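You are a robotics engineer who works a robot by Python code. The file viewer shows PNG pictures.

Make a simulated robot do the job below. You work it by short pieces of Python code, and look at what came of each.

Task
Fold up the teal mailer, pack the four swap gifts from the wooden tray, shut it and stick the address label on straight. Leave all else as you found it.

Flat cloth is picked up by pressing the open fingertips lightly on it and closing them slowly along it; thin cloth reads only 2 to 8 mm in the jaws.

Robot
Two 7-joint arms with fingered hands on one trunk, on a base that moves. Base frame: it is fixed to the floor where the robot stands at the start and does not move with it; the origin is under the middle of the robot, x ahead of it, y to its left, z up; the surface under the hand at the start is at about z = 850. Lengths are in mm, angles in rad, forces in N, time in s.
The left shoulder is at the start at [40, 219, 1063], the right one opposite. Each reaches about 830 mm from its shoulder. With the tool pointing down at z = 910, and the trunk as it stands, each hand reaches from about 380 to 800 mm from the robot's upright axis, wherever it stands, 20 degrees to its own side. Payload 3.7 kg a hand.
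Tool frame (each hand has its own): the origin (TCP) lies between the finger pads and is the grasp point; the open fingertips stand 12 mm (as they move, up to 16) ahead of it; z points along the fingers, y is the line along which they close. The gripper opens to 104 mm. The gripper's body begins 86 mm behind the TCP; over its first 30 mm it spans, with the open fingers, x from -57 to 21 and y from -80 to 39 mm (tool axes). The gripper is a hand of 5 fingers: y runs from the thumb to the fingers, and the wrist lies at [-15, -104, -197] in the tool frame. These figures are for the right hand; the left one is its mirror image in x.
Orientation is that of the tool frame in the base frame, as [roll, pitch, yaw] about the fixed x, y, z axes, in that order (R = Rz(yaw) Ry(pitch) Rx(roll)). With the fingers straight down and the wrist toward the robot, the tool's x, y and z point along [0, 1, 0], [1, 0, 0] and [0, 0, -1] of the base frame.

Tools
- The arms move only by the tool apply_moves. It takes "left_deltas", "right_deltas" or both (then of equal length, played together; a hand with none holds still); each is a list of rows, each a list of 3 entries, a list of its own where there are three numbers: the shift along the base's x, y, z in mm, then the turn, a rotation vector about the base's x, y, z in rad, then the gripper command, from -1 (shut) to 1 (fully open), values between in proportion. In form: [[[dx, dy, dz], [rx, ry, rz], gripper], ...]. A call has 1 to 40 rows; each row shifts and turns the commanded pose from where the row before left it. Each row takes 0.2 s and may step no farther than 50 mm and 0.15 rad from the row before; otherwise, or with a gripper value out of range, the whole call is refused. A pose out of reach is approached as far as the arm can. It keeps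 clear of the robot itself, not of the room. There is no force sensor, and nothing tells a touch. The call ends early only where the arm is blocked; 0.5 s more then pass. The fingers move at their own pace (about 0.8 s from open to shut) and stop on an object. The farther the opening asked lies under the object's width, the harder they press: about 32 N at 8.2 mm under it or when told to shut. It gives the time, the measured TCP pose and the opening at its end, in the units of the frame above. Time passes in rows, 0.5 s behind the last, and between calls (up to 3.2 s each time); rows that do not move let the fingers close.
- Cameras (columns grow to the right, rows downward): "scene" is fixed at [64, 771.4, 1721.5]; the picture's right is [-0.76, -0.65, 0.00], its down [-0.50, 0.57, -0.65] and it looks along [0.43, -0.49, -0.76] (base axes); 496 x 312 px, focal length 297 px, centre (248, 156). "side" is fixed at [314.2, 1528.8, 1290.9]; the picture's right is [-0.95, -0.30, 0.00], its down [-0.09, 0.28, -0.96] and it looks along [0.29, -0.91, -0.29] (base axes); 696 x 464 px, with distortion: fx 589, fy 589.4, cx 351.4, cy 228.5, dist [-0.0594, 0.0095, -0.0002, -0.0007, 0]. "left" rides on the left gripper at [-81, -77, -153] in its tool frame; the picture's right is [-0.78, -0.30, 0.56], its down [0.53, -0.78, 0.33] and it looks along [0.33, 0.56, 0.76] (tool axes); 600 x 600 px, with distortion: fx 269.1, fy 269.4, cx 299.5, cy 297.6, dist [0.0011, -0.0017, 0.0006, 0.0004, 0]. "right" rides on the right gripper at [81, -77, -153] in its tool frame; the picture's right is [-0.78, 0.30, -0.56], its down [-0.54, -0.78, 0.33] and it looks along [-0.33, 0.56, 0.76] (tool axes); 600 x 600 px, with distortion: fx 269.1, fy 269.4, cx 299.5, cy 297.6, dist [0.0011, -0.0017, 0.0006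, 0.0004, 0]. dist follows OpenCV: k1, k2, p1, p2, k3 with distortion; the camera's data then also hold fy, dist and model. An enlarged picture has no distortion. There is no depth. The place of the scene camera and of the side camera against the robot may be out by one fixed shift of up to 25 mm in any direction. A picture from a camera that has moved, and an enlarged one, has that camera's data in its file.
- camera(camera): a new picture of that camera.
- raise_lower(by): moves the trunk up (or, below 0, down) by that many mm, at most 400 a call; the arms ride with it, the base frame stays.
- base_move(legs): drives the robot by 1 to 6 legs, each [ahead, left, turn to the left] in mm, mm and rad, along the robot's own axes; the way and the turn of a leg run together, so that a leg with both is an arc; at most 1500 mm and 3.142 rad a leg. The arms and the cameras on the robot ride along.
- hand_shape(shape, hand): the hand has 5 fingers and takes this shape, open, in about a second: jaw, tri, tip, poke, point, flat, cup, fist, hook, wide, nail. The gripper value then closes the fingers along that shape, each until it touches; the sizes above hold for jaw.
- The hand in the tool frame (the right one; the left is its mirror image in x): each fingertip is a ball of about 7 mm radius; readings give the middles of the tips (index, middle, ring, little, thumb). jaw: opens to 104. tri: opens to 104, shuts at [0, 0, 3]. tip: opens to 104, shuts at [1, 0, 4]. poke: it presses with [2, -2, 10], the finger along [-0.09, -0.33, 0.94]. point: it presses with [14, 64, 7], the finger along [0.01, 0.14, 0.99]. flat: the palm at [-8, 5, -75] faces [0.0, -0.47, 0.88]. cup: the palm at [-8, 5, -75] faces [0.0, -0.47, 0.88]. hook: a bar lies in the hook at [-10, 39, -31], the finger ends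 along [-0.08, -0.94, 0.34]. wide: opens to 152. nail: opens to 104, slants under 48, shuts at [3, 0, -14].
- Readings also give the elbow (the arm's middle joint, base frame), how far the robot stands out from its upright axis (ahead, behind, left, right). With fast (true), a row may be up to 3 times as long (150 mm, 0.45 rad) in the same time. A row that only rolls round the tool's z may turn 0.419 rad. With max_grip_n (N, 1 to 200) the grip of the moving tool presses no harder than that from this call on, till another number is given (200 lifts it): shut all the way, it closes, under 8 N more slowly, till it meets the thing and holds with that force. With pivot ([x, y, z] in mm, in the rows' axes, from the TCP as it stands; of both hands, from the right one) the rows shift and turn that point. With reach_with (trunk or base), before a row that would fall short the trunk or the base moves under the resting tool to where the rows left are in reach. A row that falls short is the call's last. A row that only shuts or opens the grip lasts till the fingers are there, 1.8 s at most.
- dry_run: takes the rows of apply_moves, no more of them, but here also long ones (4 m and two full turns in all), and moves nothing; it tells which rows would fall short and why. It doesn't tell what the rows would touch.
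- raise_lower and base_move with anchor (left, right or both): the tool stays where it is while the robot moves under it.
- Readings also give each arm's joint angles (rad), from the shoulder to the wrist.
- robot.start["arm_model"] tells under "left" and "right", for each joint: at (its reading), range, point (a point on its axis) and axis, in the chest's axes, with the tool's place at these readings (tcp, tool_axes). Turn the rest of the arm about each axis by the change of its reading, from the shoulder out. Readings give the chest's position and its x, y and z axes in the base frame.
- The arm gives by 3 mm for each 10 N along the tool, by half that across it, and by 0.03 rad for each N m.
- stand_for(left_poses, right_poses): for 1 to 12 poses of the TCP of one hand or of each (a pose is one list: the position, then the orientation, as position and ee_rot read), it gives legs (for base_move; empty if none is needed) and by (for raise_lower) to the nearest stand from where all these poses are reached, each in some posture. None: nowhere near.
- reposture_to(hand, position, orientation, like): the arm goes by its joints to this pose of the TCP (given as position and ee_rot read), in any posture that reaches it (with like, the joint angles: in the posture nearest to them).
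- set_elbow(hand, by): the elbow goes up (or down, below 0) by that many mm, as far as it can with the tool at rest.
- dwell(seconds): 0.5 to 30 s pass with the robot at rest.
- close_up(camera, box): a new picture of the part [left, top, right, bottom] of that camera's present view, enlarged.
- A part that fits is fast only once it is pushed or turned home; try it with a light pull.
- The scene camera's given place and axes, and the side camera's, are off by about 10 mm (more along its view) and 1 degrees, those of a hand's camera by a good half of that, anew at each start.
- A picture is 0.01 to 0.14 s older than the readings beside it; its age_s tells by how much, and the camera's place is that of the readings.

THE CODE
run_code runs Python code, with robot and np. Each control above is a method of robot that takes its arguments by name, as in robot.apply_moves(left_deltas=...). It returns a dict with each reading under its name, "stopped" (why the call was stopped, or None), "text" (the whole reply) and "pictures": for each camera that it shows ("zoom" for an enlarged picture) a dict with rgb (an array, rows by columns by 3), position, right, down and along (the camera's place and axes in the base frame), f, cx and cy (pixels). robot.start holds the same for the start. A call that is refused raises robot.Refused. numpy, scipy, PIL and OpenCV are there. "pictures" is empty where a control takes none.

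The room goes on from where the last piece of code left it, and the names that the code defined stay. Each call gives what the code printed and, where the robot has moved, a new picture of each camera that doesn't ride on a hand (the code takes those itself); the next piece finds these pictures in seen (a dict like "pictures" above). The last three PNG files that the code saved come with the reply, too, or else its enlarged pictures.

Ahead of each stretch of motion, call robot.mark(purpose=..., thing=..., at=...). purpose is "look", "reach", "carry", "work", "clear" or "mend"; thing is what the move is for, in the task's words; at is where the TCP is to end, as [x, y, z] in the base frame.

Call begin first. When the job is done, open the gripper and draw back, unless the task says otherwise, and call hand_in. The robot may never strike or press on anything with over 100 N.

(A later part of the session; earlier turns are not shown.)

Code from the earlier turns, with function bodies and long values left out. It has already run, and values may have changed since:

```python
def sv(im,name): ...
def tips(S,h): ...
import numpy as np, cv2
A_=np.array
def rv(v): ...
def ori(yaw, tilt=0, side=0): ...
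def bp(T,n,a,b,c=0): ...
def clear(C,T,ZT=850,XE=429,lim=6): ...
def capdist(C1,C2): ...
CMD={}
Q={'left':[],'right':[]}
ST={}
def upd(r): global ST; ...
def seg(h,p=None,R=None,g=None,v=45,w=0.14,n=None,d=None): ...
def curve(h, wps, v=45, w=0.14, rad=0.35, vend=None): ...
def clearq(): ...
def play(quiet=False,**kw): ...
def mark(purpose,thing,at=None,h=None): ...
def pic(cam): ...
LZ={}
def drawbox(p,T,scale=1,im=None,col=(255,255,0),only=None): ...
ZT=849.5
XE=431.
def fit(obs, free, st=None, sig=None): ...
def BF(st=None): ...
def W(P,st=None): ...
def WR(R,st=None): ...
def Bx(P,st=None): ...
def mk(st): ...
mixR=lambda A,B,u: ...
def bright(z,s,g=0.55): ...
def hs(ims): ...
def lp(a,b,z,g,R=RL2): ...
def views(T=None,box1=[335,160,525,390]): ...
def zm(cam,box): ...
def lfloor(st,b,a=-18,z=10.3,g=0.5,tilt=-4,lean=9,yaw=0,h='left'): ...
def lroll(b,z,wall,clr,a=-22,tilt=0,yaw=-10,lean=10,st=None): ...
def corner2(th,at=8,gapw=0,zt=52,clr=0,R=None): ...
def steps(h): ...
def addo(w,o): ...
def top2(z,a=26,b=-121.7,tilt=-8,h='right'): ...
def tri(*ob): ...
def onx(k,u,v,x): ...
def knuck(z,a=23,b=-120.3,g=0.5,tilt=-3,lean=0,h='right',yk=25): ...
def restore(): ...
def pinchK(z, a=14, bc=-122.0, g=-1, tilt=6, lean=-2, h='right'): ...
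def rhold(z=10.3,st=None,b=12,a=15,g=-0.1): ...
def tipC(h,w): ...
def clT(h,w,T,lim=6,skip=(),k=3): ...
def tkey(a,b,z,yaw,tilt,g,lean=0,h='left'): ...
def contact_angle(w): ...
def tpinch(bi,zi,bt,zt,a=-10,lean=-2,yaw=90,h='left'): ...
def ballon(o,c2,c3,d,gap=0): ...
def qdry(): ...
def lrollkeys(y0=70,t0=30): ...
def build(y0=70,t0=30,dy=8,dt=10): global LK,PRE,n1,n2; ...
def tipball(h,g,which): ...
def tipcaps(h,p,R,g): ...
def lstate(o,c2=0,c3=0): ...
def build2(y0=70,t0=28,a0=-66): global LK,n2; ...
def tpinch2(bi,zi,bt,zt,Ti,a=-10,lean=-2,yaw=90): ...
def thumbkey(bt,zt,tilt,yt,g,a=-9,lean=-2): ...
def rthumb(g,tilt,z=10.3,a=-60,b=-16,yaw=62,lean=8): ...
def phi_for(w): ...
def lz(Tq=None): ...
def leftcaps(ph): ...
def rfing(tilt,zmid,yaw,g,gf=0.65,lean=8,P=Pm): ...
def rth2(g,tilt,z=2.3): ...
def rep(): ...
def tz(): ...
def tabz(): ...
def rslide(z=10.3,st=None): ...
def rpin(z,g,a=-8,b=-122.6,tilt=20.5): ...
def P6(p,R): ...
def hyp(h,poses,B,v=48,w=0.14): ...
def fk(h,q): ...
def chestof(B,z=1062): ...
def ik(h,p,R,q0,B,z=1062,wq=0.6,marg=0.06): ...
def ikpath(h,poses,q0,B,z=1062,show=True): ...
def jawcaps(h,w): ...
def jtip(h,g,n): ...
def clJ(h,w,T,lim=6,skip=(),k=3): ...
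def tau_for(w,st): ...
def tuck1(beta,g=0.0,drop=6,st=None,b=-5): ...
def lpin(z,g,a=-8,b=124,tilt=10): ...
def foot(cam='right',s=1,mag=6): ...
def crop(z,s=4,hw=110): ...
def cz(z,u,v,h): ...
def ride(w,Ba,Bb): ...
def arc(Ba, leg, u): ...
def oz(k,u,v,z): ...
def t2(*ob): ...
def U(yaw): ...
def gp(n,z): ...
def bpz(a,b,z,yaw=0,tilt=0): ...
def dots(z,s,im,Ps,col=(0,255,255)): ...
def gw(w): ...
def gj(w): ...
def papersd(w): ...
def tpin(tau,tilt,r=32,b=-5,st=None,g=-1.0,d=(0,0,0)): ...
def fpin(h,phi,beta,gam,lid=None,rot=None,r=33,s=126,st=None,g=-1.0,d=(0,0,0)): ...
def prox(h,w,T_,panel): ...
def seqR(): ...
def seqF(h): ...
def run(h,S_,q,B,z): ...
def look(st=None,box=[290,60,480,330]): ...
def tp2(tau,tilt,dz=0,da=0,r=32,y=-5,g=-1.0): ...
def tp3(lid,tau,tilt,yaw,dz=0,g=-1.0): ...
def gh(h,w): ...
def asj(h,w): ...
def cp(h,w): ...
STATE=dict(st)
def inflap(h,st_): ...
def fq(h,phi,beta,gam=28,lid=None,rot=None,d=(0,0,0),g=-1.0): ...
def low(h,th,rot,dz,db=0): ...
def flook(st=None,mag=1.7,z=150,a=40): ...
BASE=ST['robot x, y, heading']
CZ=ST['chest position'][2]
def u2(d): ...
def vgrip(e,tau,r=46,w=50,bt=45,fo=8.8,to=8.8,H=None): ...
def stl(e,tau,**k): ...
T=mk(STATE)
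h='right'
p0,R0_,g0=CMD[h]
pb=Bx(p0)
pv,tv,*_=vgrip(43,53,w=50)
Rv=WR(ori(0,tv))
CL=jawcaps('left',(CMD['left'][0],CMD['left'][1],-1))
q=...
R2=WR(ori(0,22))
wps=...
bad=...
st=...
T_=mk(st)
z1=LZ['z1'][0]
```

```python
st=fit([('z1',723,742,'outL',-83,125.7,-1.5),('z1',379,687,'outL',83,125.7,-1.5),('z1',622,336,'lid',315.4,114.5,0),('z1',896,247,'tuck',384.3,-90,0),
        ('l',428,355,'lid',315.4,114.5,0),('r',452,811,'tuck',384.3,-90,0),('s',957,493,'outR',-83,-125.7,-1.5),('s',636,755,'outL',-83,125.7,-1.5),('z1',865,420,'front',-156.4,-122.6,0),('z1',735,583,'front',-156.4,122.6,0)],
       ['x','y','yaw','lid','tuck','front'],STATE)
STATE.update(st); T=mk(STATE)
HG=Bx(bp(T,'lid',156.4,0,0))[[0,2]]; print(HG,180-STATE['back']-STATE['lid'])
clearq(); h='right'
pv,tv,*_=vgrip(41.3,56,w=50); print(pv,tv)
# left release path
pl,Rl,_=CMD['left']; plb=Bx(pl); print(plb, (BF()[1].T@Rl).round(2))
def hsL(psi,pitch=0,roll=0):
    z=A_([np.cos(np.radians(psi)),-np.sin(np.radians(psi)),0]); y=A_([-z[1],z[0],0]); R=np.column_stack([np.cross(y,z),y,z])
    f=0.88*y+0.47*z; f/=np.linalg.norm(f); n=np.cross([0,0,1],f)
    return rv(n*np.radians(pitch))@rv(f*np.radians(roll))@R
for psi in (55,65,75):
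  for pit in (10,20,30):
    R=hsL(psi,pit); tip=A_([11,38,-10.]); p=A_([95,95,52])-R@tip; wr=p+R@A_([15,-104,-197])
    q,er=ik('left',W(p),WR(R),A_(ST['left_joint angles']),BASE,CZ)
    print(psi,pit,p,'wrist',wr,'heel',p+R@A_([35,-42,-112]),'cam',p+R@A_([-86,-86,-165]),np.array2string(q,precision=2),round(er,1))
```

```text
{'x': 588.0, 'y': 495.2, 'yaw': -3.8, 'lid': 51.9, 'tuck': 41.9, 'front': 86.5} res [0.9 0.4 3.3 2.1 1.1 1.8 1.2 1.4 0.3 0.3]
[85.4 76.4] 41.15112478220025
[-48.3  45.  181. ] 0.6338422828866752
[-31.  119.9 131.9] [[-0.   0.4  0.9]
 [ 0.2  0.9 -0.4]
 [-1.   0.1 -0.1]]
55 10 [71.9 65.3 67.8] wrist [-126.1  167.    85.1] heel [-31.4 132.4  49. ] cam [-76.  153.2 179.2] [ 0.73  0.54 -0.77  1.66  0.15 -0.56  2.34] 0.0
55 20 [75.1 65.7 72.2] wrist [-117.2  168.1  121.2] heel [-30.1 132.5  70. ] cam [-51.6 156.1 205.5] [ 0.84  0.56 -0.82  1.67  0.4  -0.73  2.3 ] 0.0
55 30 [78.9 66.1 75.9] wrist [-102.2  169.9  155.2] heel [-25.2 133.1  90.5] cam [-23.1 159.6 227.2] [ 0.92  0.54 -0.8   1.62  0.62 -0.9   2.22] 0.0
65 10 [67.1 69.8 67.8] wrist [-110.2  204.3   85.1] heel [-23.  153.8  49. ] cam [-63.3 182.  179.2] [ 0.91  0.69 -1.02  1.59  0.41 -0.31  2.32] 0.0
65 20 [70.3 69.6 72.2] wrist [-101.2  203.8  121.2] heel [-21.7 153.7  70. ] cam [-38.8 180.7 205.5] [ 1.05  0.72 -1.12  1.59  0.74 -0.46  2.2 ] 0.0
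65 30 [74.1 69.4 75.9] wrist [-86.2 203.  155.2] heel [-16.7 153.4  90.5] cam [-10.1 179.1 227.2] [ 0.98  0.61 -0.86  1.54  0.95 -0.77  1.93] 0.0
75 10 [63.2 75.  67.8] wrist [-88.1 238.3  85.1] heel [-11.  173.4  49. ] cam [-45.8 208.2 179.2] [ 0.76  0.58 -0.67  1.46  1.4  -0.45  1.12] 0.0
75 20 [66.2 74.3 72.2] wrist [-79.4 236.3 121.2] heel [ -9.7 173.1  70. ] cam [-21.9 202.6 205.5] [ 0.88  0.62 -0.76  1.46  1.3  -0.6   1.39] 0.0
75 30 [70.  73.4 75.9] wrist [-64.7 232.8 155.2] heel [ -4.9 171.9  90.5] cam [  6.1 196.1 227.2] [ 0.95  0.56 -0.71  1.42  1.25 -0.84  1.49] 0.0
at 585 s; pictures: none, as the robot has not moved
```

```python
clearq(); h='right'
pv,tv,*_=vgrip(40.6,58,w=49); pv=pv+[-1,0,0]
seg(h,W(pv),WR(ori(0,tv)),None,n=3)
print(steps(h),qdry())
mark('work','teal mailer lid and tuck flap',h='right'); play()
print(Bx(tips(ST,'right')))
look(stl(40.6,58),[260,130,480,330])
```

```text
(np.float64(6.667943664999006), np.float64(0.03848629595926235)) every row is in reach
l at [564.6 615.3 981. ] off [-0.5 -1.6 -0.4] [-0.4 -0.4  0.3] w 0.0 q [ 1.   0.7 -1.3  2.2 -0.5 -1.6  2.8] elb [274.4, 889.2, 925.7]
r at [ 541.4  544.4 1030.7] off [1.3 0.9 2.2] [0.2 0.2 0.2] w 48.6 q [ 1.8  0.1 -1.3  1.4  1.  -1.7  1.3] elb [353.9, 264.2, 1135.3]
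t 585.6 stopped None chest [10.8, 493.3, 1066.0]
[[-17.2  52.4 178.5]
 [-17.1  35.1 179.1]
 [-17.6  18.  183. ]
 [-16.2   3.4 194.5]
 [-81.1  46.  176.5]]
at 586 s; pictures: scene, side, a.png, b.png
```

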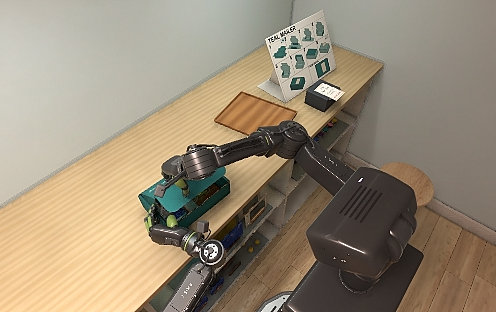

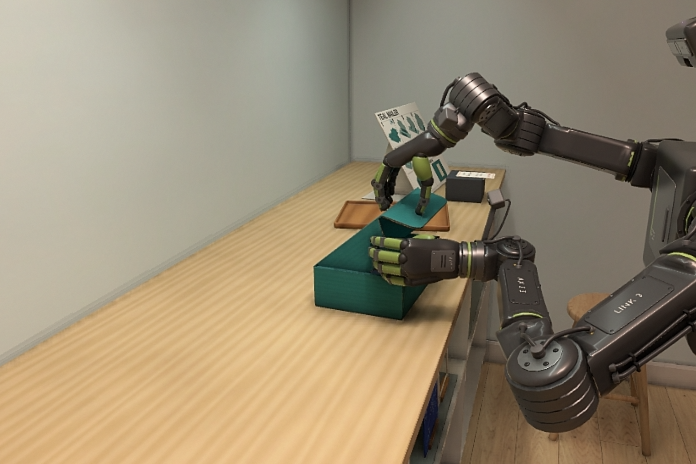

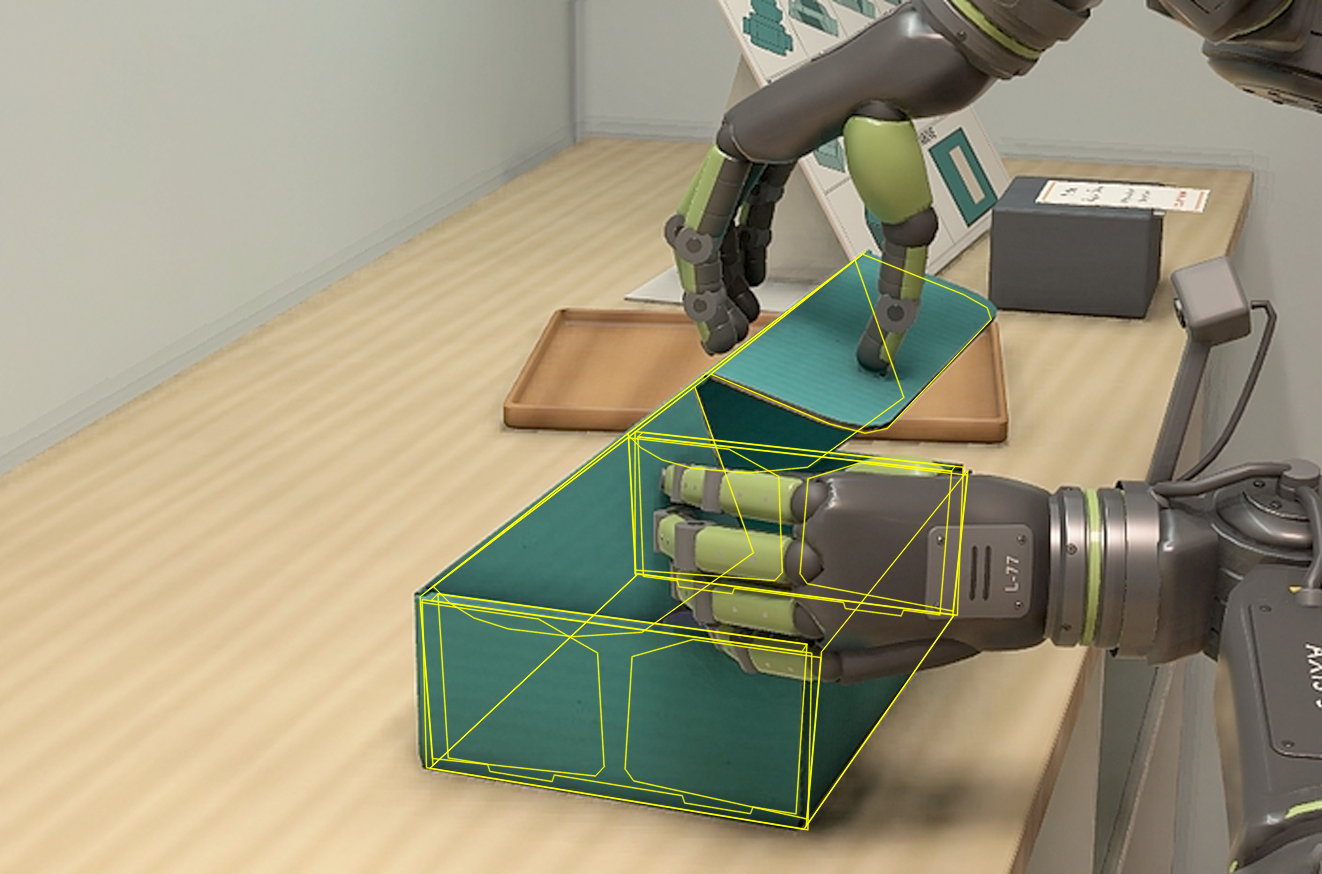

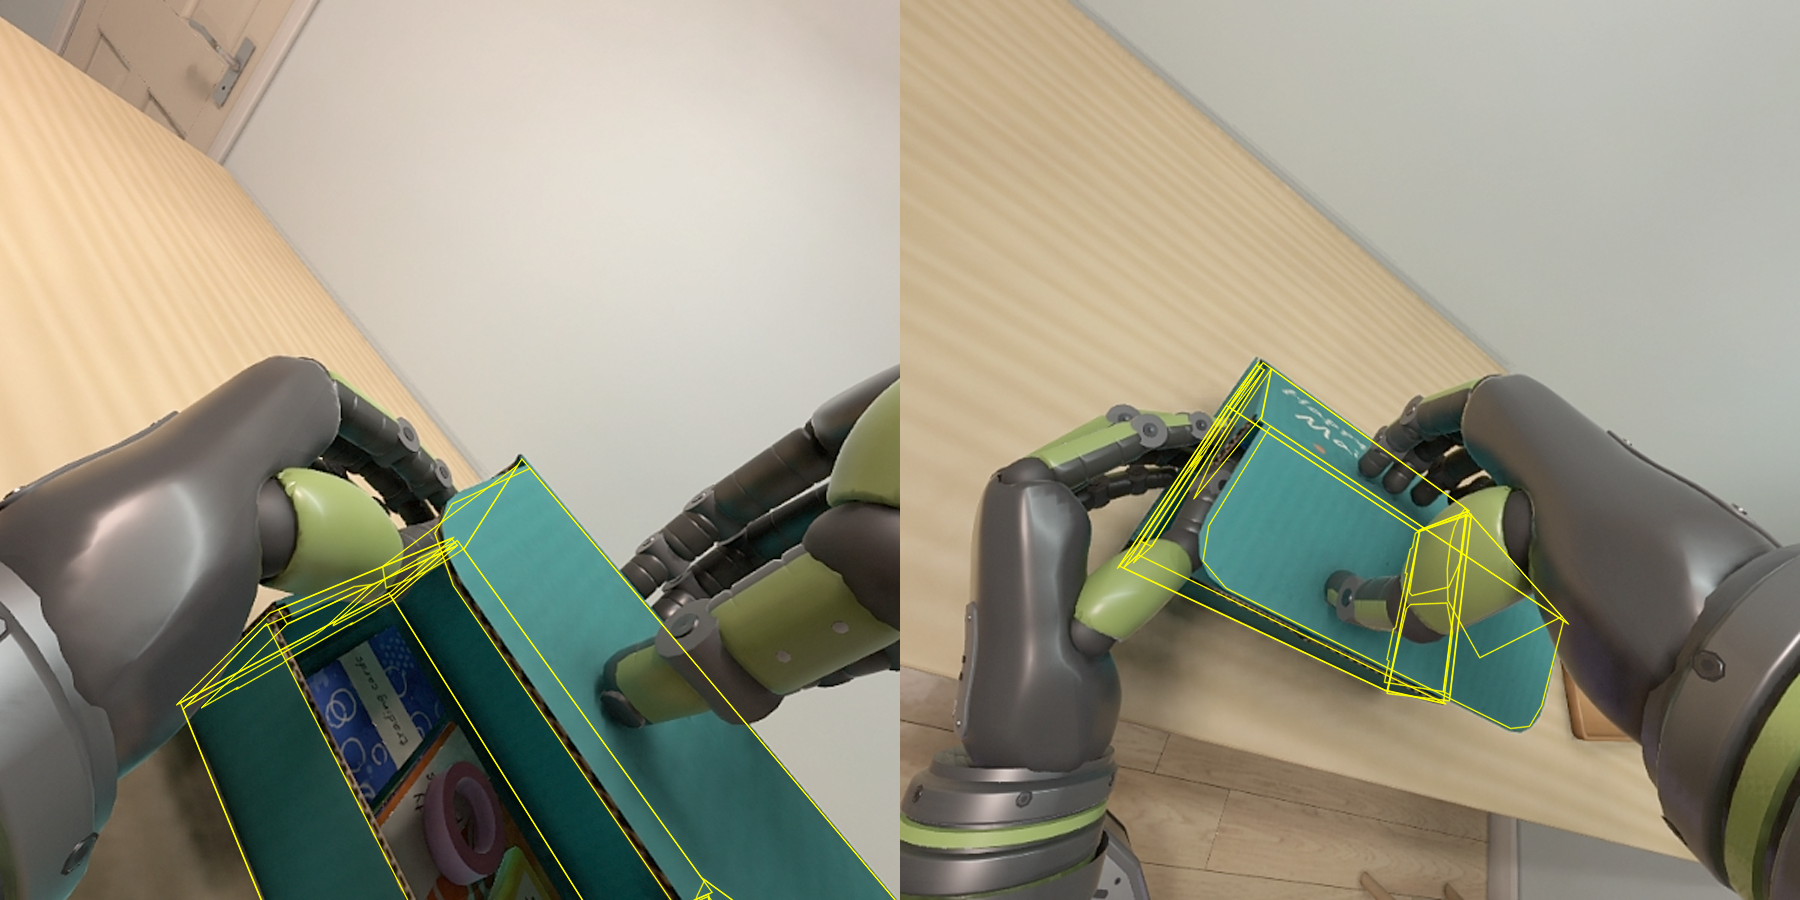

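```python
STATE.update(stl(40.8,56)); T=mk(STATE); clearq(); h='left'
pl,Rl,_=CMD['left']; plb=Bx(pl); RH=WR(hsL(72,22))
seg(h,W(plb+[0,1,0]),Rl,gj(24),n=2)
wps=[(W(plb+[-36,7,-2]),Rl,gj(28)),
     (W([-64,168,124]),mixR(Rl,RH,0.10),gj(28)),
     (W([-20,186,108]),mixR(Rl,RH,0.55),gj(28)),
     (W([48,178,84]),RH,gj(28))]
curve(h,wps,v=32,w=0.125,vend=15)
print(len(Q[h]),steps(h),qdry())
q=A_(ST['left_joint angles']); CR=jawcaps('right',asj('right',CMD['right']))
for w_ in Q[h]:
    q,er=ik(h,w_[0],w_[1],q,BASE,CZ)
    print(Bx(w_[0]),np.array2string(q,precision=2),round(er,1),clJ(h,w_,T,lim=25,k=2),capdist(jawcaps(h,w_),CR))
```

```text
12 (np.float64(29.668745832272126), np.float64(0.1162235936511305)) every row is in reach
[-31.  120.4 131.9] [ 0.61  0.51 -0.83  2.17 -0.59 -1.42  2.48] 0.0 [(-0.5, 'thumb', 'flL'), (5.5, 'thumbD', 'flL')] (np.float64(56.8), 'thumbD', 'thumb')
[-31.  120.9 131.9] [ 0.42  0.32 -0.6   2.18 -0.65 -1.25  2.25] 0.0 [(4.5, 'thumb', 'flL'), (9.6, 'thumbD', 'flL')] (np.float64(54.7), 'thumbD', 'thumb')
[-60.  126.7 130.2] [ 0.28  0.24 -0.5   2.28 -0.68 -1.19  2.11] 0.0 [(9.3, 'thumb', 'flL'), (19.4, 'index', 'flL')] (np.float64(56.9), 'thumbD', 'thumb')
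[-65.  153.8 126. ] [ 0.21  0.27 -0.35  2.33 -0.5  -1.11  2.02] 0.0 [(17.7, 'thumb', 'flL')] (np.float64(82.2), 'thumbD', 'thumb')
[-56.  170.6 121.2] [ 0.21  0.33 -0.22  2.31 -0.22 -1.05  1.93] 0.0 [] (np.float64(100.3), 'thumbD', 'thumb')
[-44.5 176.  116.9] [ 0.24  0.38 -0.14  2.26  0.02 -1.02  1.85] 0.0 [] (np.float64(96.8), 'cam', 'cam')
[-32.8 180.7 112.7] [ 0.28  0.44 -0.1   2.19  0.26 -0.99  1.78] 0.0 [] (np.float64(99.3), 'cam', 'cam')
[-19.8 183.9 108. ] [ 0.33  0.5  -0.08  2.1   0.48 -0.96  1.7 ] 0.0 [] (np.float64(107.4), 'cam', 'cam')
[ -3.9 184.1 102.3] [ 0.4   0.54 -0.09  1.97  0.7  -0.93  1.6 ] 0.0 [] (np.float64(120.0), 'cam', 'cam')
[ 14. 182.  96.] [ 0.48  0.56 -0.12  1.83  0.9  -0.93  1.46] 0.0 [] (np.float64(126.7), 'thumb', 'index')
[ 32.  179.9  89.6] [ 0.57  0.55 -0.15  1.66  1.09 -0.96  1.3 ] 0.0 [] (np.float64(132.2), 'thumb', 'index')
[ 48. 178.  84.] [ 0.66  0.53 -0.17  1.49  1.24 -1.01  1.16] 0.0 [] (np.float64(138.8), 'thumb', 'index')
at 586 s; pictures: scene, side
```

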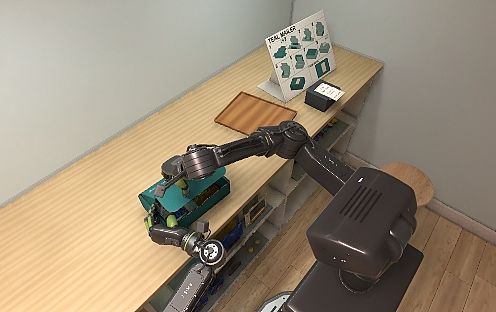

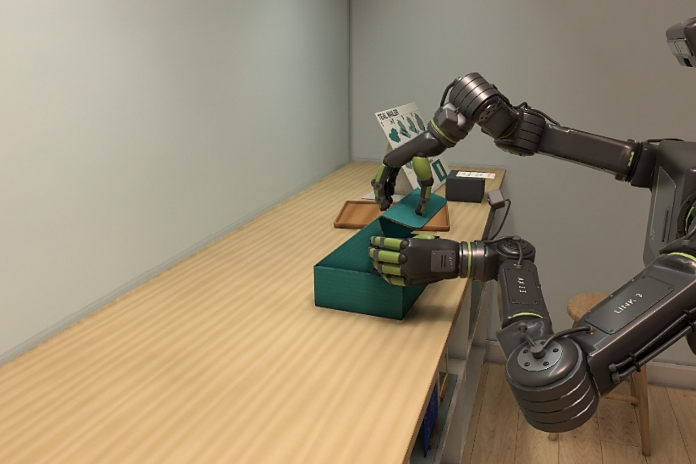

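```python
Q['left'][0]=(W(plb),Rl,gj(16)); Q['left'][1]=(W(plb+[-2,0,0]),Rl,gj(28))
print(steps('left'))
mark('reach','back wall of the teal mailer, to steady it',h='left'); play()
r=robot.hand_shape(shape='hook',hand='left'); upd(r); CMD['left']=(CMD['left'][0],CMD['left'][1],1.0)
print(ST['left_fingertips'],ST['left_gripper_width'],ST['left_joint angles']); print(Bx(tips(ST,'left'))); print(Bx(tips(ST,'right')))
flook(STATE,mag=1.0,z=70,a=60)
```

```text
(np.float64(27.93794522623897), np.float64(0.1162235936511305))
l at [647.1 669.9 933.8] off [-0.6  0.2  0.3] [-0.3 -0.4  0.2] w 28.9 q [ 1.2  1.  -1.3  1.5  1.9 -0.3  1.2] elb [237.9, 965.5, 1007.7]
r at [ 541.3  544.3 1030.5] off [1.2 0.8 2. ] [0.2 0.4 0.3] w 49.0 q [ 1.8  0.1 -1.3  1.4  1.  -1.7  1.3] elb [357.0, 262.1, 1131.1]
t 589.5 stopped None chest [11.7, 494.8, 1064.6]
[[-8.3, 32.6, -15.2], [11.3, 38.2, -9.1], [28.8, 33.5, -13.7], [47.3, 26.0, -28.3], [-49.0, 49.2, -41.9]] 40.0 [1.237, 0.99, -1.326, 1.511, 1.918, -0.34, 1.176]
[[ 75.6 202.9  83.5]
 [ 75.2 200.1  62.4]
 [ 63.4 204.1  48.4]
 [ 46.  216.6  36.2]
 [ 97.8 230.9 120.5]]
[[-17.   52.3 177.9]
 [-16.9  35.  178.5]
 [-17.4  17.9 182.3]
 [-15.9   3.4 193.9]
 [-81.5  45.7 175.5]]
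at 591 s; pictures: scene, side, b.png, c.png, a.png
```

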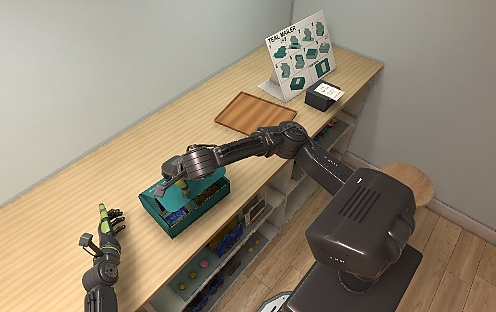

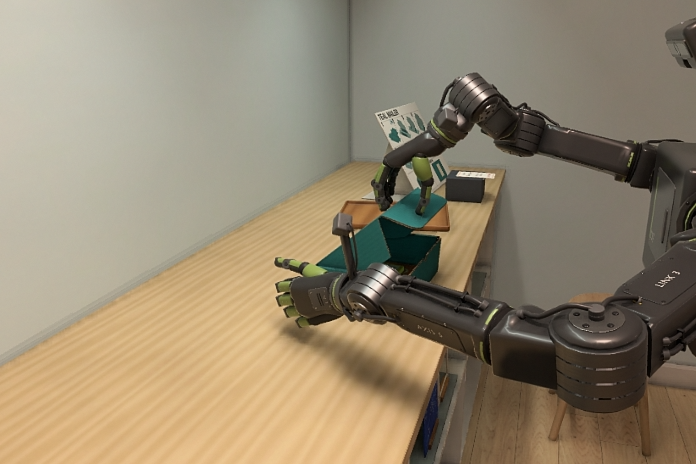

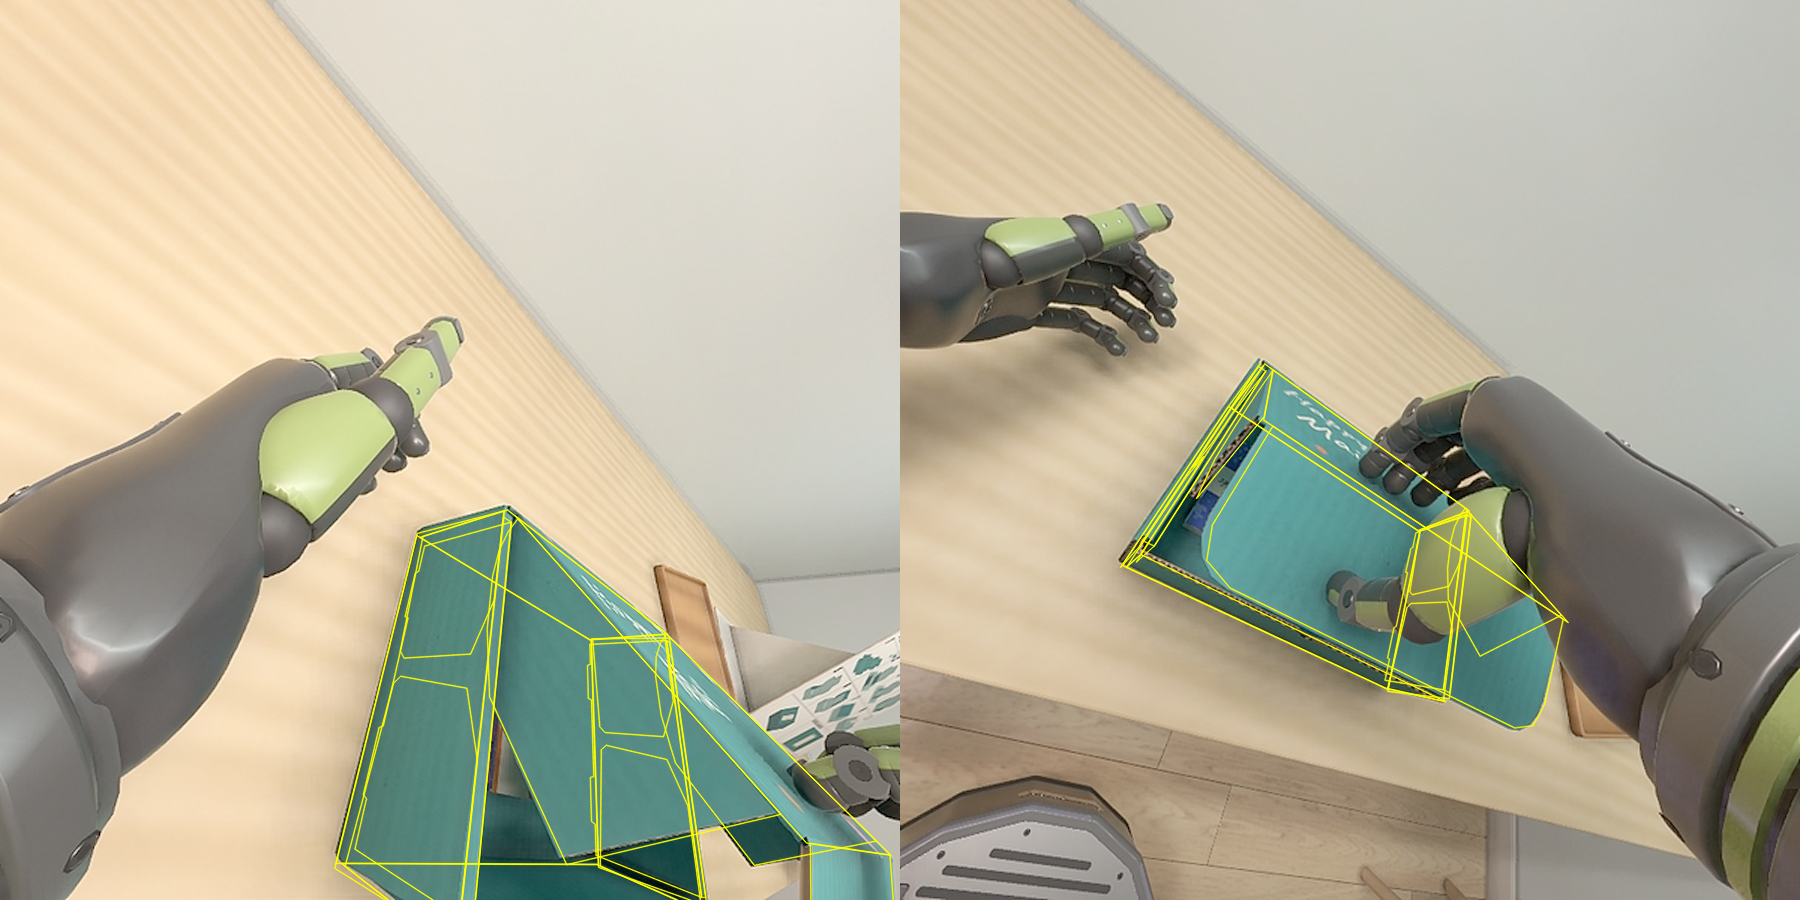

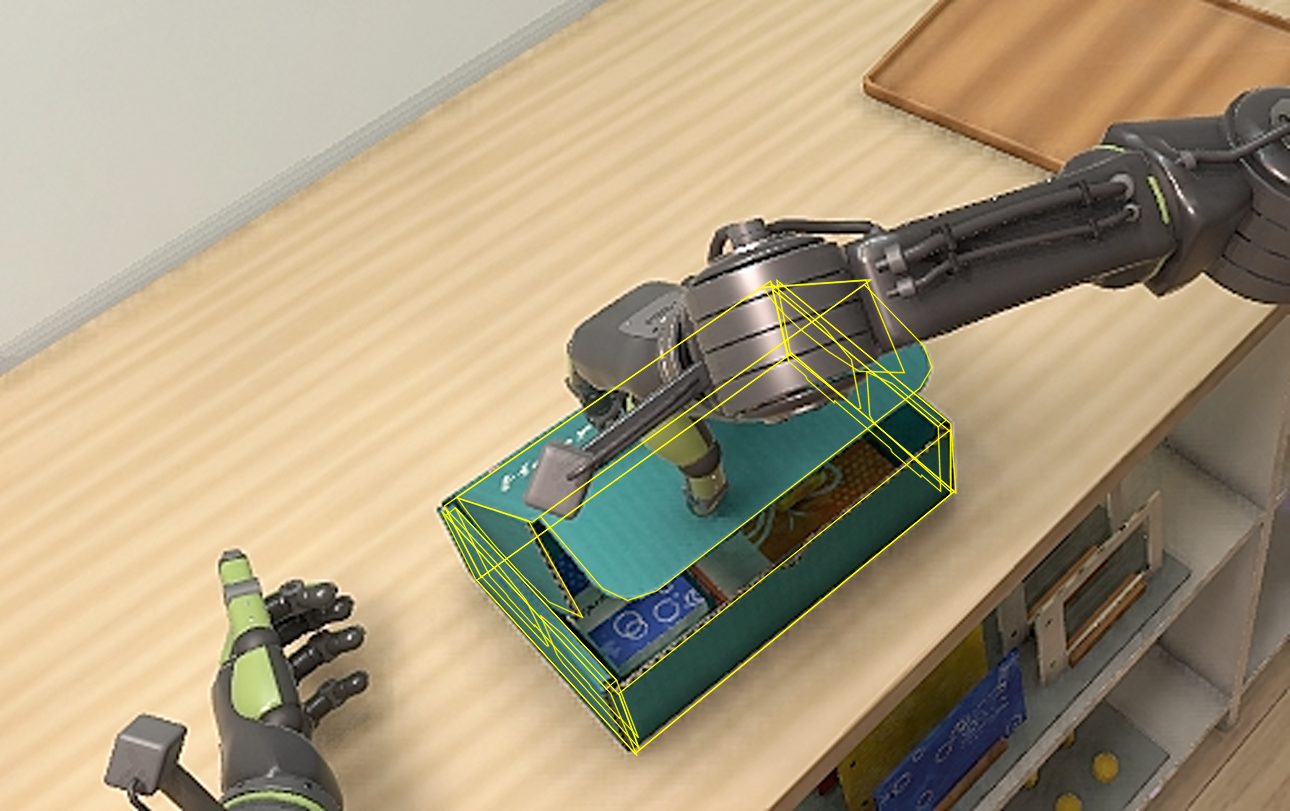

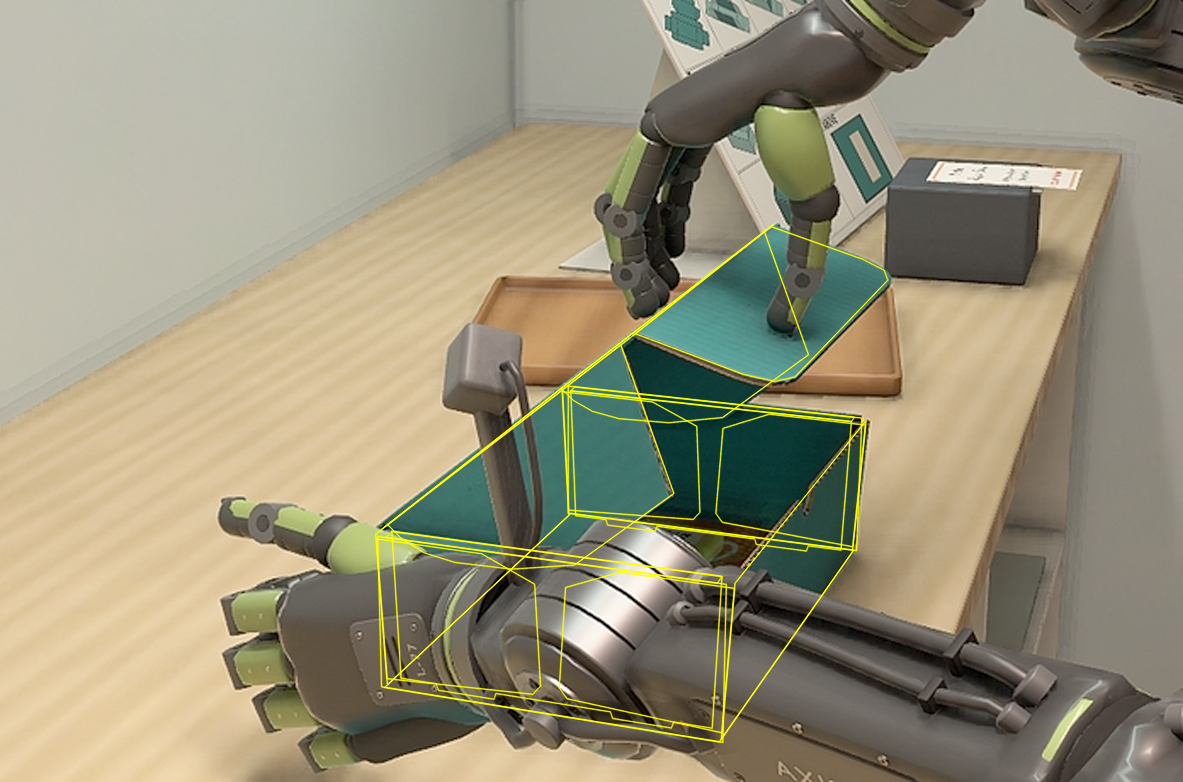

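```python
HT=A_(ST['left_fingertips'])
def hookcaps(p,R):
    kn=A_([[-9,22,-87],[11,26,-92],[29,23,-87],[45,16,-82]],float); mb=A_([[-4,-45,-128],[12,-45,-128],[26,-45,-128],[39,-45,-128]],float); C=[]
    for i,n in enumerate(['index','middle','ring','little']):
        pip=kn[i]+A_([0,.66,.75])*[49,53,48,38][i]; dip=HT[i]+A_([0,.94,-.34])*[17,19,17,14][i]
        C+=[(n,HT[i],dip,7.5),(n+'D',dip,pip,8.5),(n+'P',pip,kn[i],9.5),(n+'M',kn[i],mb[i],15)]
    C+=[('thumb',HT[4],A_([-35,-10,-85.]),10),('thumbB',A_([-35,-10,-85.]),A_([-15,-38,-105.]),17),('heel',A_([2,-42,-112.]),A_([35,-42,-112.]),20),('flange',A_([15,-68,-149.]),A_([15,-90,-178.]),36),('wrist',A_([15,-104,-197.]),A_([15,-104,-197.]),58),('cam',A_([-86,-86,-165.]),A_([-86,-86,-165.]),24)]
    return [(n,p+R@a,p+R@b,r) for n,a,b,r in C]
RB=hsL(76,15); T=mk(STATE)
def hookp(a,b,z): return W(A_([a,b,z])-RB@HT[3])
clearq(); h='left'
curve(h,[(hookp(100,175,48),WR(RB),1.0),(hookp(108,135,53),WR(RB),1.0),(hookp(105,105,54),WR(RB),1.0),(hookp(95,104,54),WR(RB),1.0)],v=30,w=0.1,vend=7)
print(len(Q[h]),steps(h),qdry())
for w_ in Q[h]:
    C=hookcaps(w_[0],w_[1]); print(Bx(w_[0]),[(round(float(a),1),b,c) for a,b,c in clear(C,T,ZT,XE,lim=25)][:4])
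print(Bx(Q[h][-1][0]+HT@Q[h][-1][1].T))
for e,tau in [(33,90),(25,110),(20,110)]:
    p,t,*_=vgrip(e,tau,w=49); print(capdist(jawcaps('right',(W(p),WR(ori(0,t)),gj(49))),C))
```

```text
7 (np.float64(25.953539083453908), np.float64(0.058988571928110654)) every row is in reach
[ 67.2 161.3  89.1] []
[ 86.3 144.4  94.2] []
[ 97.1 121.7  98.2] []
[101.1  96.9 101. ] [(16.7, 'little', 'back'), (17.5, 'little', 'beL'), (17.6, 'little', 'outL'), (24.6, 'little', 'inL')]
[ 99.9  79.  101.8] [(12.8, 'little', 'back'), (15.0, 'little', 'beL'), (17.1, 'little', 'outL'), (20.6, 'little', 'inL')]
[ 96.6  68.1 102.2] [(9.5, 'little', 'back'), (11.8, 'littleP', 'outL'), (12.0, 'littleM', 'outL'), (13.4, 'littleP', 'beL')]
[ 88.8  67.2 102.2] [(1.8, 'little', 'back'), (6.6, 'littleP', 'outL'), (8.2, 'littleP', 'beL'), (8.6, 'littleP', 'back')]
[[118.1  89.5 104.6]
 [119.9  86.2  83.6]
 [110.   90.6  68.4]
 [ 95.  104.   54. ]
 [137.9 116.9 143.4]]
(np.float64(98.5), 'index', 'thumbB')
(np.float64(95.0), 'index', 'thumbB')
(np.float64(96.2), 'index', 'heel')
at 591 s; pictures: scene, side
```

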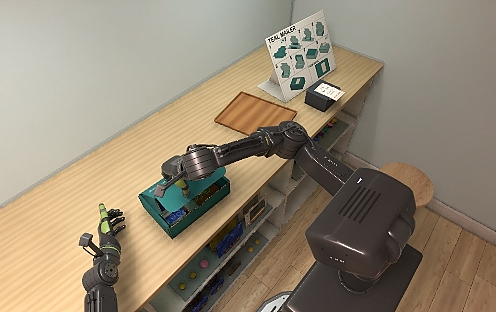

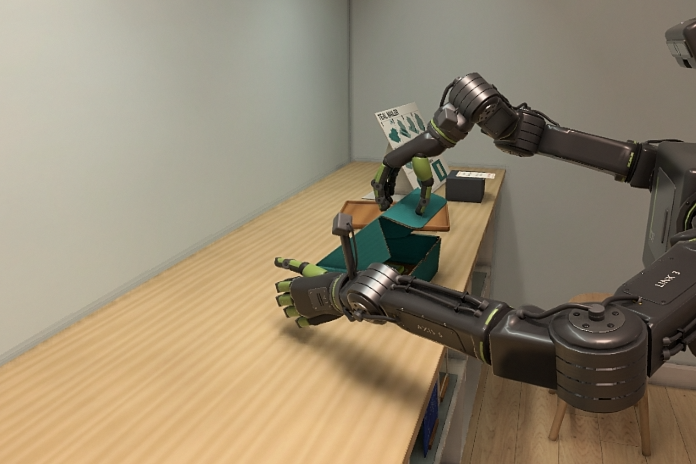

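```python
Q['left'][-1]=(hookp(93.5,104,54),WR(RB),1.0)
mark('reach','back wall of the teal mailer, to steady it',h='left'); play()
print(Bx(tips(ST,'left')))
clearq(); h='right'
for e,tau in [(39.5,63),(38.5,69),(37.5,75),(36.5,80)]:
    p,t,*_=vgrip(e,tau,w=49,r=47); seg(h,W(p+[-1,0,-2]),WR(ori(0,t)),None,n=1)
print(steps(h))
mark('work','tuck flap of the teal mailer',h='right'); play()
print(Bx(tips(ST,'right'))); print(Bx(tips(ST,'left')),ST['left_fingertips'])
def tlook(st):
    T_=mk(st); pl=pic('left'); pr=pic('right'); LZ['l']=(pl,1.5); LZ['r']=(pr,1.5)
    sv(hs([drawbox(pl,T_,1.5,bright(pl,1.5,0.7)),drawbox(pr,T_,1.5,bright(pr,1.5,0.7))]),'b.png')
    zs=zm('scene',[125,140,245,250]); LZ['s']=(zs,2.4); sv(drawbox(zs,T_,2.4,bright(zs,2.4,0.8)),'c.png')
    z1=zm('side',[320,160,480,310]); LZ['z1']=(z1,1.7); sv(drawbox(z1,T_,1.7,bright(z1,1.7,0.7)),'a.png')
tlook(stl(36.5,80))
```

```text
l at [679.5 556.  951.8] off [-0.1 -0.5  0.1] [-0.2 -0.5  0.1] w 40.1 q [ 1.3  0.7 -1.5  1.4  1.8 -0.2  1.2] elb [303.2, 901.0, 1011.7]
r at [ 541.7  544.3 1030. ] off [1.6 0.8 1.5] [0.1 0.4 0.3] w 50.1 q [ 1.8  0.1 -1.3  1.4  1.  -1.7  1.3] elb [356.8, 264.1, 1134.9]
t 593.0 stopped None chest [10.7, 494.9, 1067.7]
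[[115.9  91.  104.7]
 [117.3  86.3  85.1]
 [105.7  91.8  69.4]
 [ 90.  104.2  55.2]
 [135.9 116.6 143.8]]
(np.float64(7.070744168433766), np.float64(0.09792375518738004))
l at [679.  555.6 952. ] off [-0.6 -0.9  0.3] [-0.2 -0.5 -0. ] w 40.1 q [ 1.3  0.7 -1.4  1.4  1.8 -0.2  1.2] elb [302.8, 898.8, 1010.4]
r at [ 537.1  543.8 1008.2] off [0.8 0.  1.2] [0.2 0.2 0. ] w 49.1 q [ 1.7  0.1 -1.5  1.7  0.7 -1.7  1.5] elb [357.7, 247.9, 1117.4]
t 594.3 stopped None chest [10.3, 494.7, 1067.7]
[[-22.3  51.4 166.6]
 [-22.4  34.1 167.3]
 [-24.3  17.  170.7]
 [-26.7   2.4 182.1]
 [-83.3  44.2 143.8]]
[[115.5  90.5 104.9]
 [116.8  85.8  85.3]
 [105.3  91.4  69.6]
 [ 89.6 103.8  55.4]
 [135.6 116.1 144. ]] [[-7.8, 32.6, -17.2], [10.5, 37.0, -10.0], [28.9, 31.0, -16.2], [47.2, 22.4, -30.1], [-49.0, 49.2, -41.9]]
at 594 s; pictures: scene, side, b.png, c.png, a.png
```

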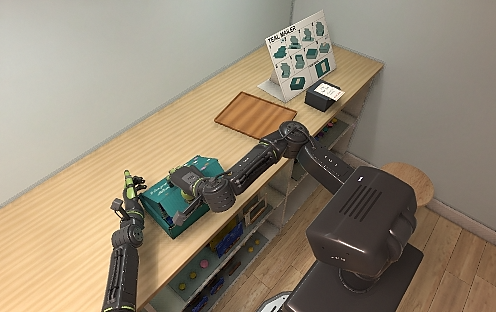

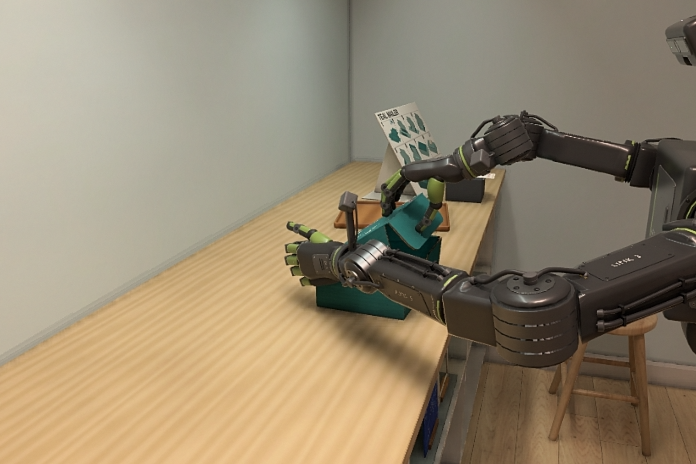

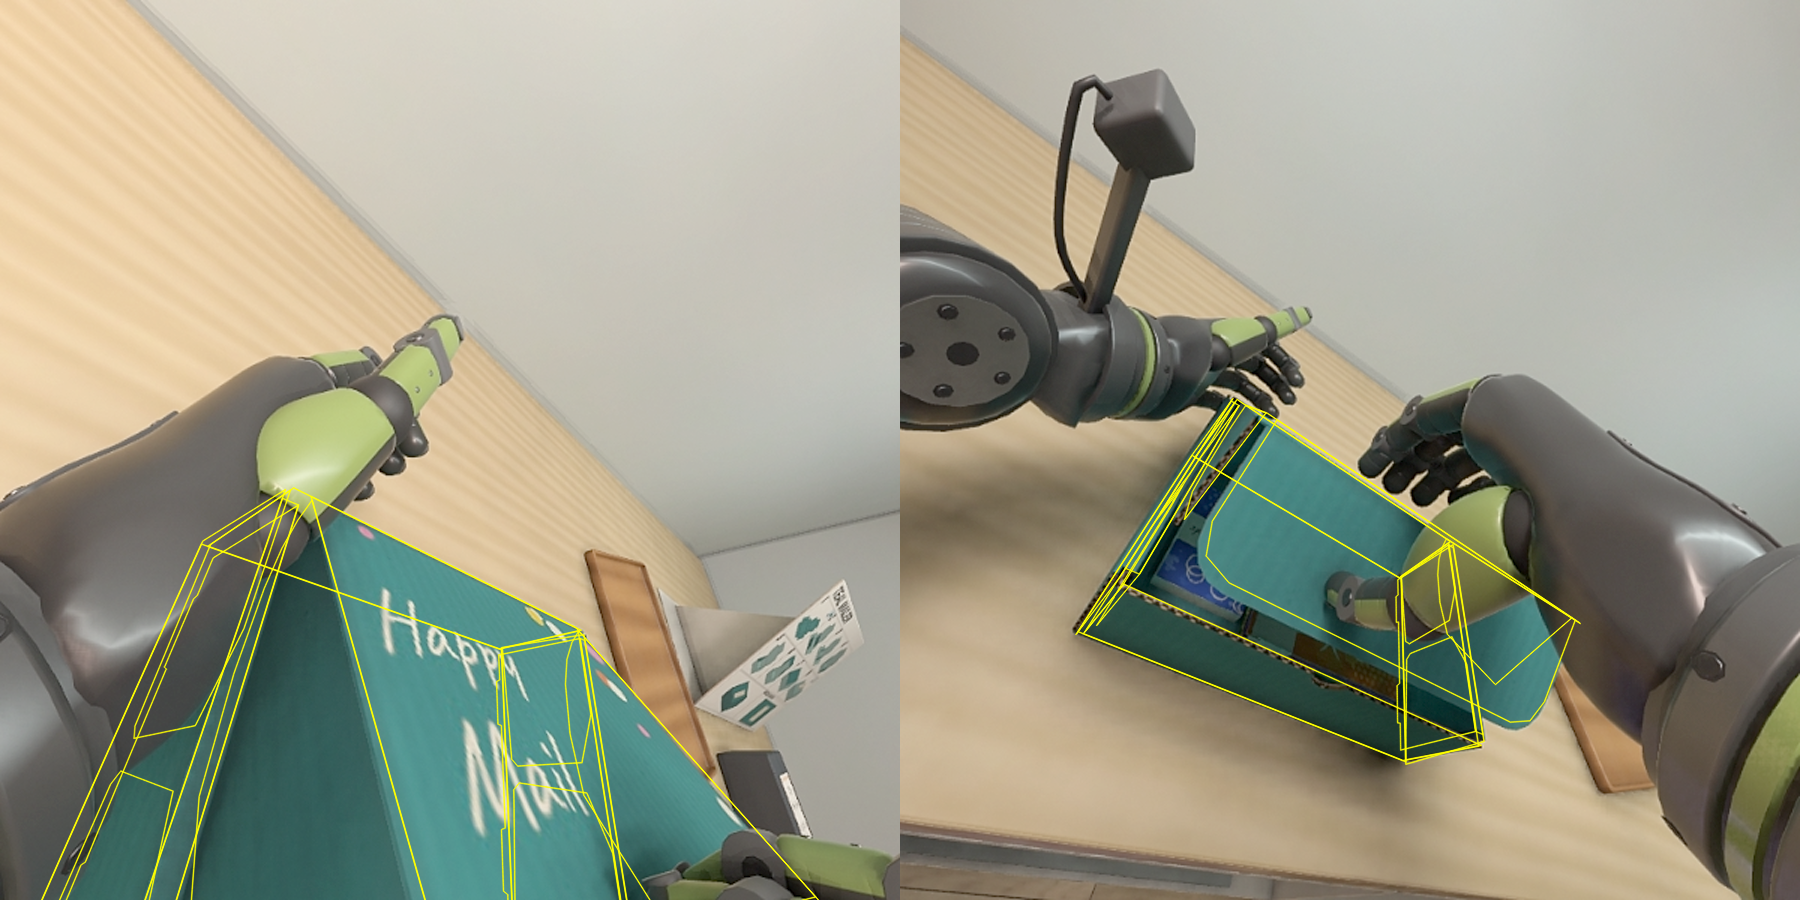

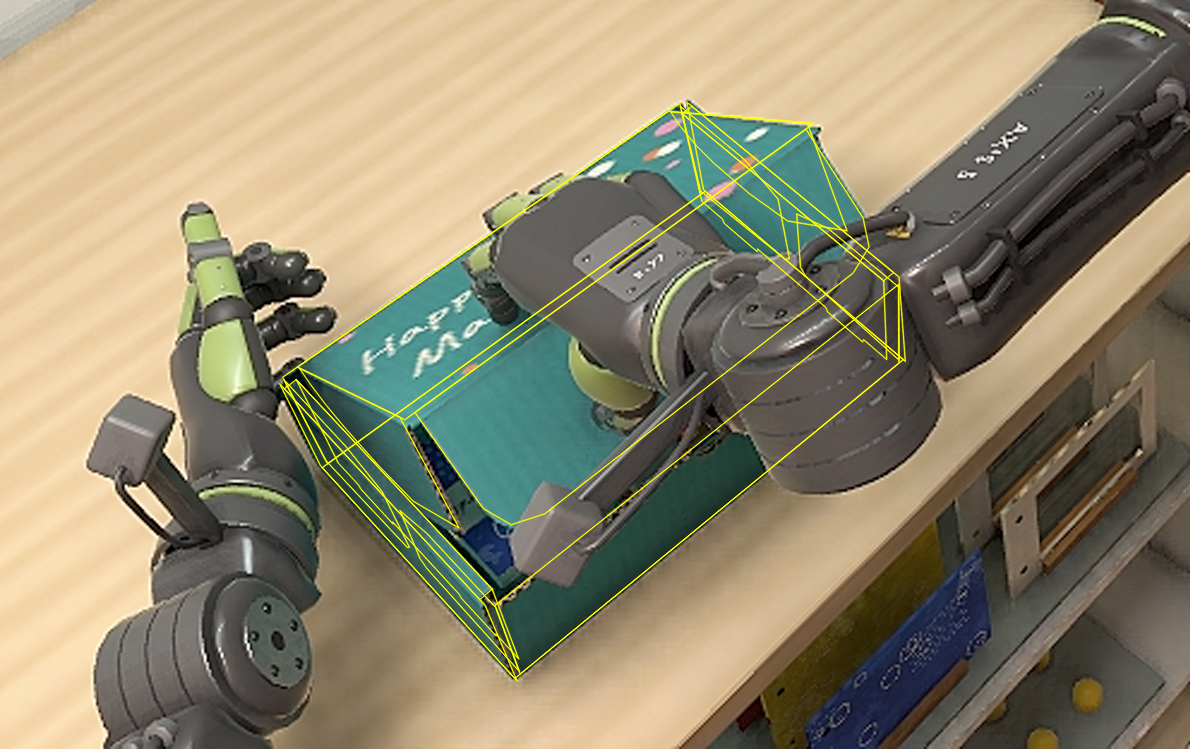

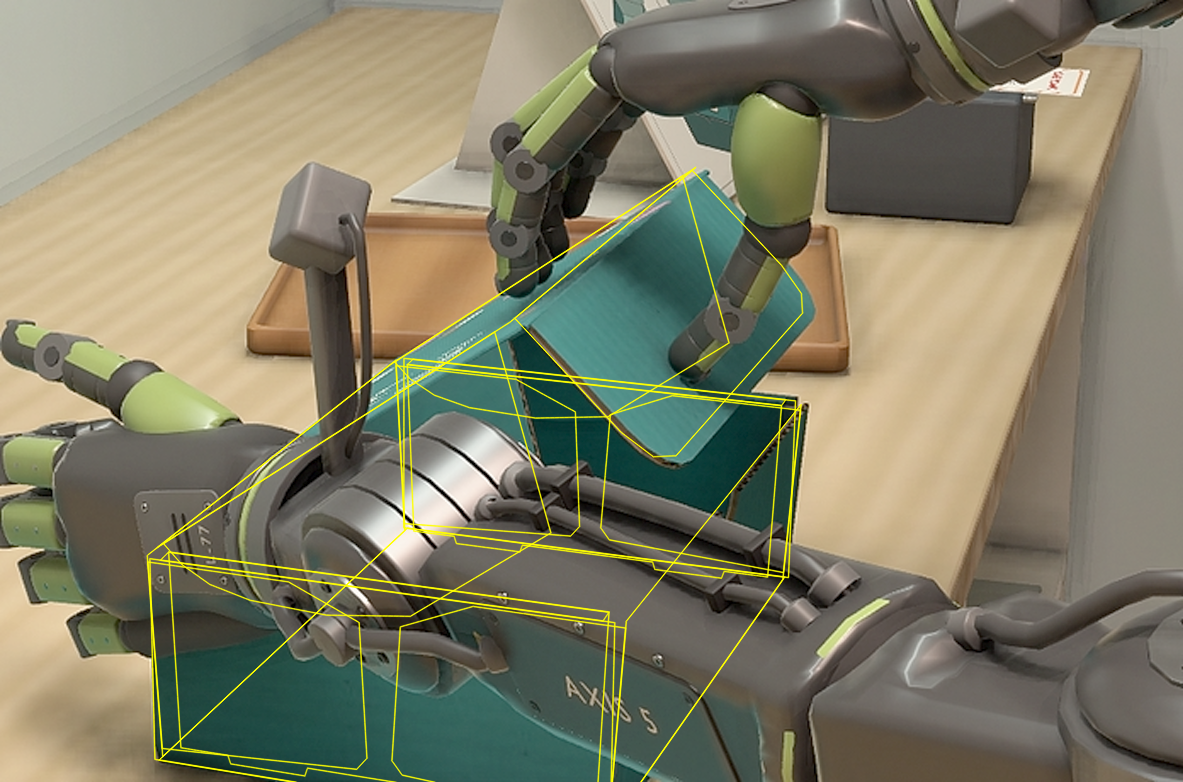

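```python
FR=['x','y','yaw','back','lid','tuck','front']
st=fit([('z1',709,174,'lid',315.4,-114.5,0),('z1',815,322,'tuck',384.3,-90,0),('z1',684,464,'tuck',384.3,90,0),('z1',806,405,'front',-156.4,-122.6,0),('z1',160,761,'outL',83,125.7,-1.5),
        ('s',516,678,'outL',-83,125.7,-1.5),('s',905,362,'outR',-83,-125.7,-1.5),('s',820,128,'lid',315.4,-114.5,0),('s',688,101,'back',156.4,-122.6,0),('s',289,369,'back',156.4,122.6,0),('s',499,603,'front',-156.4,122.6,0),
        ('r',615,729,'tuck',384.3,-90,0),('r',228,591,'front',-156.4,122.6,0)],FR,stl(36.5,80),sig={'back':3})
def rep(st):
    T_=mk(st); print('e',round(180-st['back']-st['lid'],1),'tau',round(st['tuck'],1),'hinge',Bx(bp(T_,'lid',156.4,0,0),st),'crease',Bx(bp(T_,'lid',315.4,0,0),st),'tip',Bx(bp(T_,'tuck',384.3,0,0),st),'wall in',Bx(bp(T_,'front',-156.4,50,1.5),st))
    print(Bx(tips(ST,'right'),st)[[0,1,4]],Bx(tips(ST,'left'),st)[3])
rep(st)
```

```text
{'x': 587.6, 'y': 492.4, 'yaw': -4.2, 'back': 87.3, 'lid': 57.5, 'tuck': 78.6, 'front': 85.4} res [1.2 1.4 0.5 1.1 2.5 0.4 4.  1.5 0.9 1.5 0.3 3.3 1.8]
e 35.1 tau 78.6 hinge [84.9 -0.  76.4] crease [-45.1  -0.  167.9] tip [-95.2  -0.  120.6] wall in [-85.9  50.   76.4]
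[[-22.5  54.1 166.6]
 [-22.5  36.8 167.3]
 [-83.4  46.4 143.8]] [ 89.  107.3  55.4]
at 594 s; pictures: none, as the robot has not moved
```

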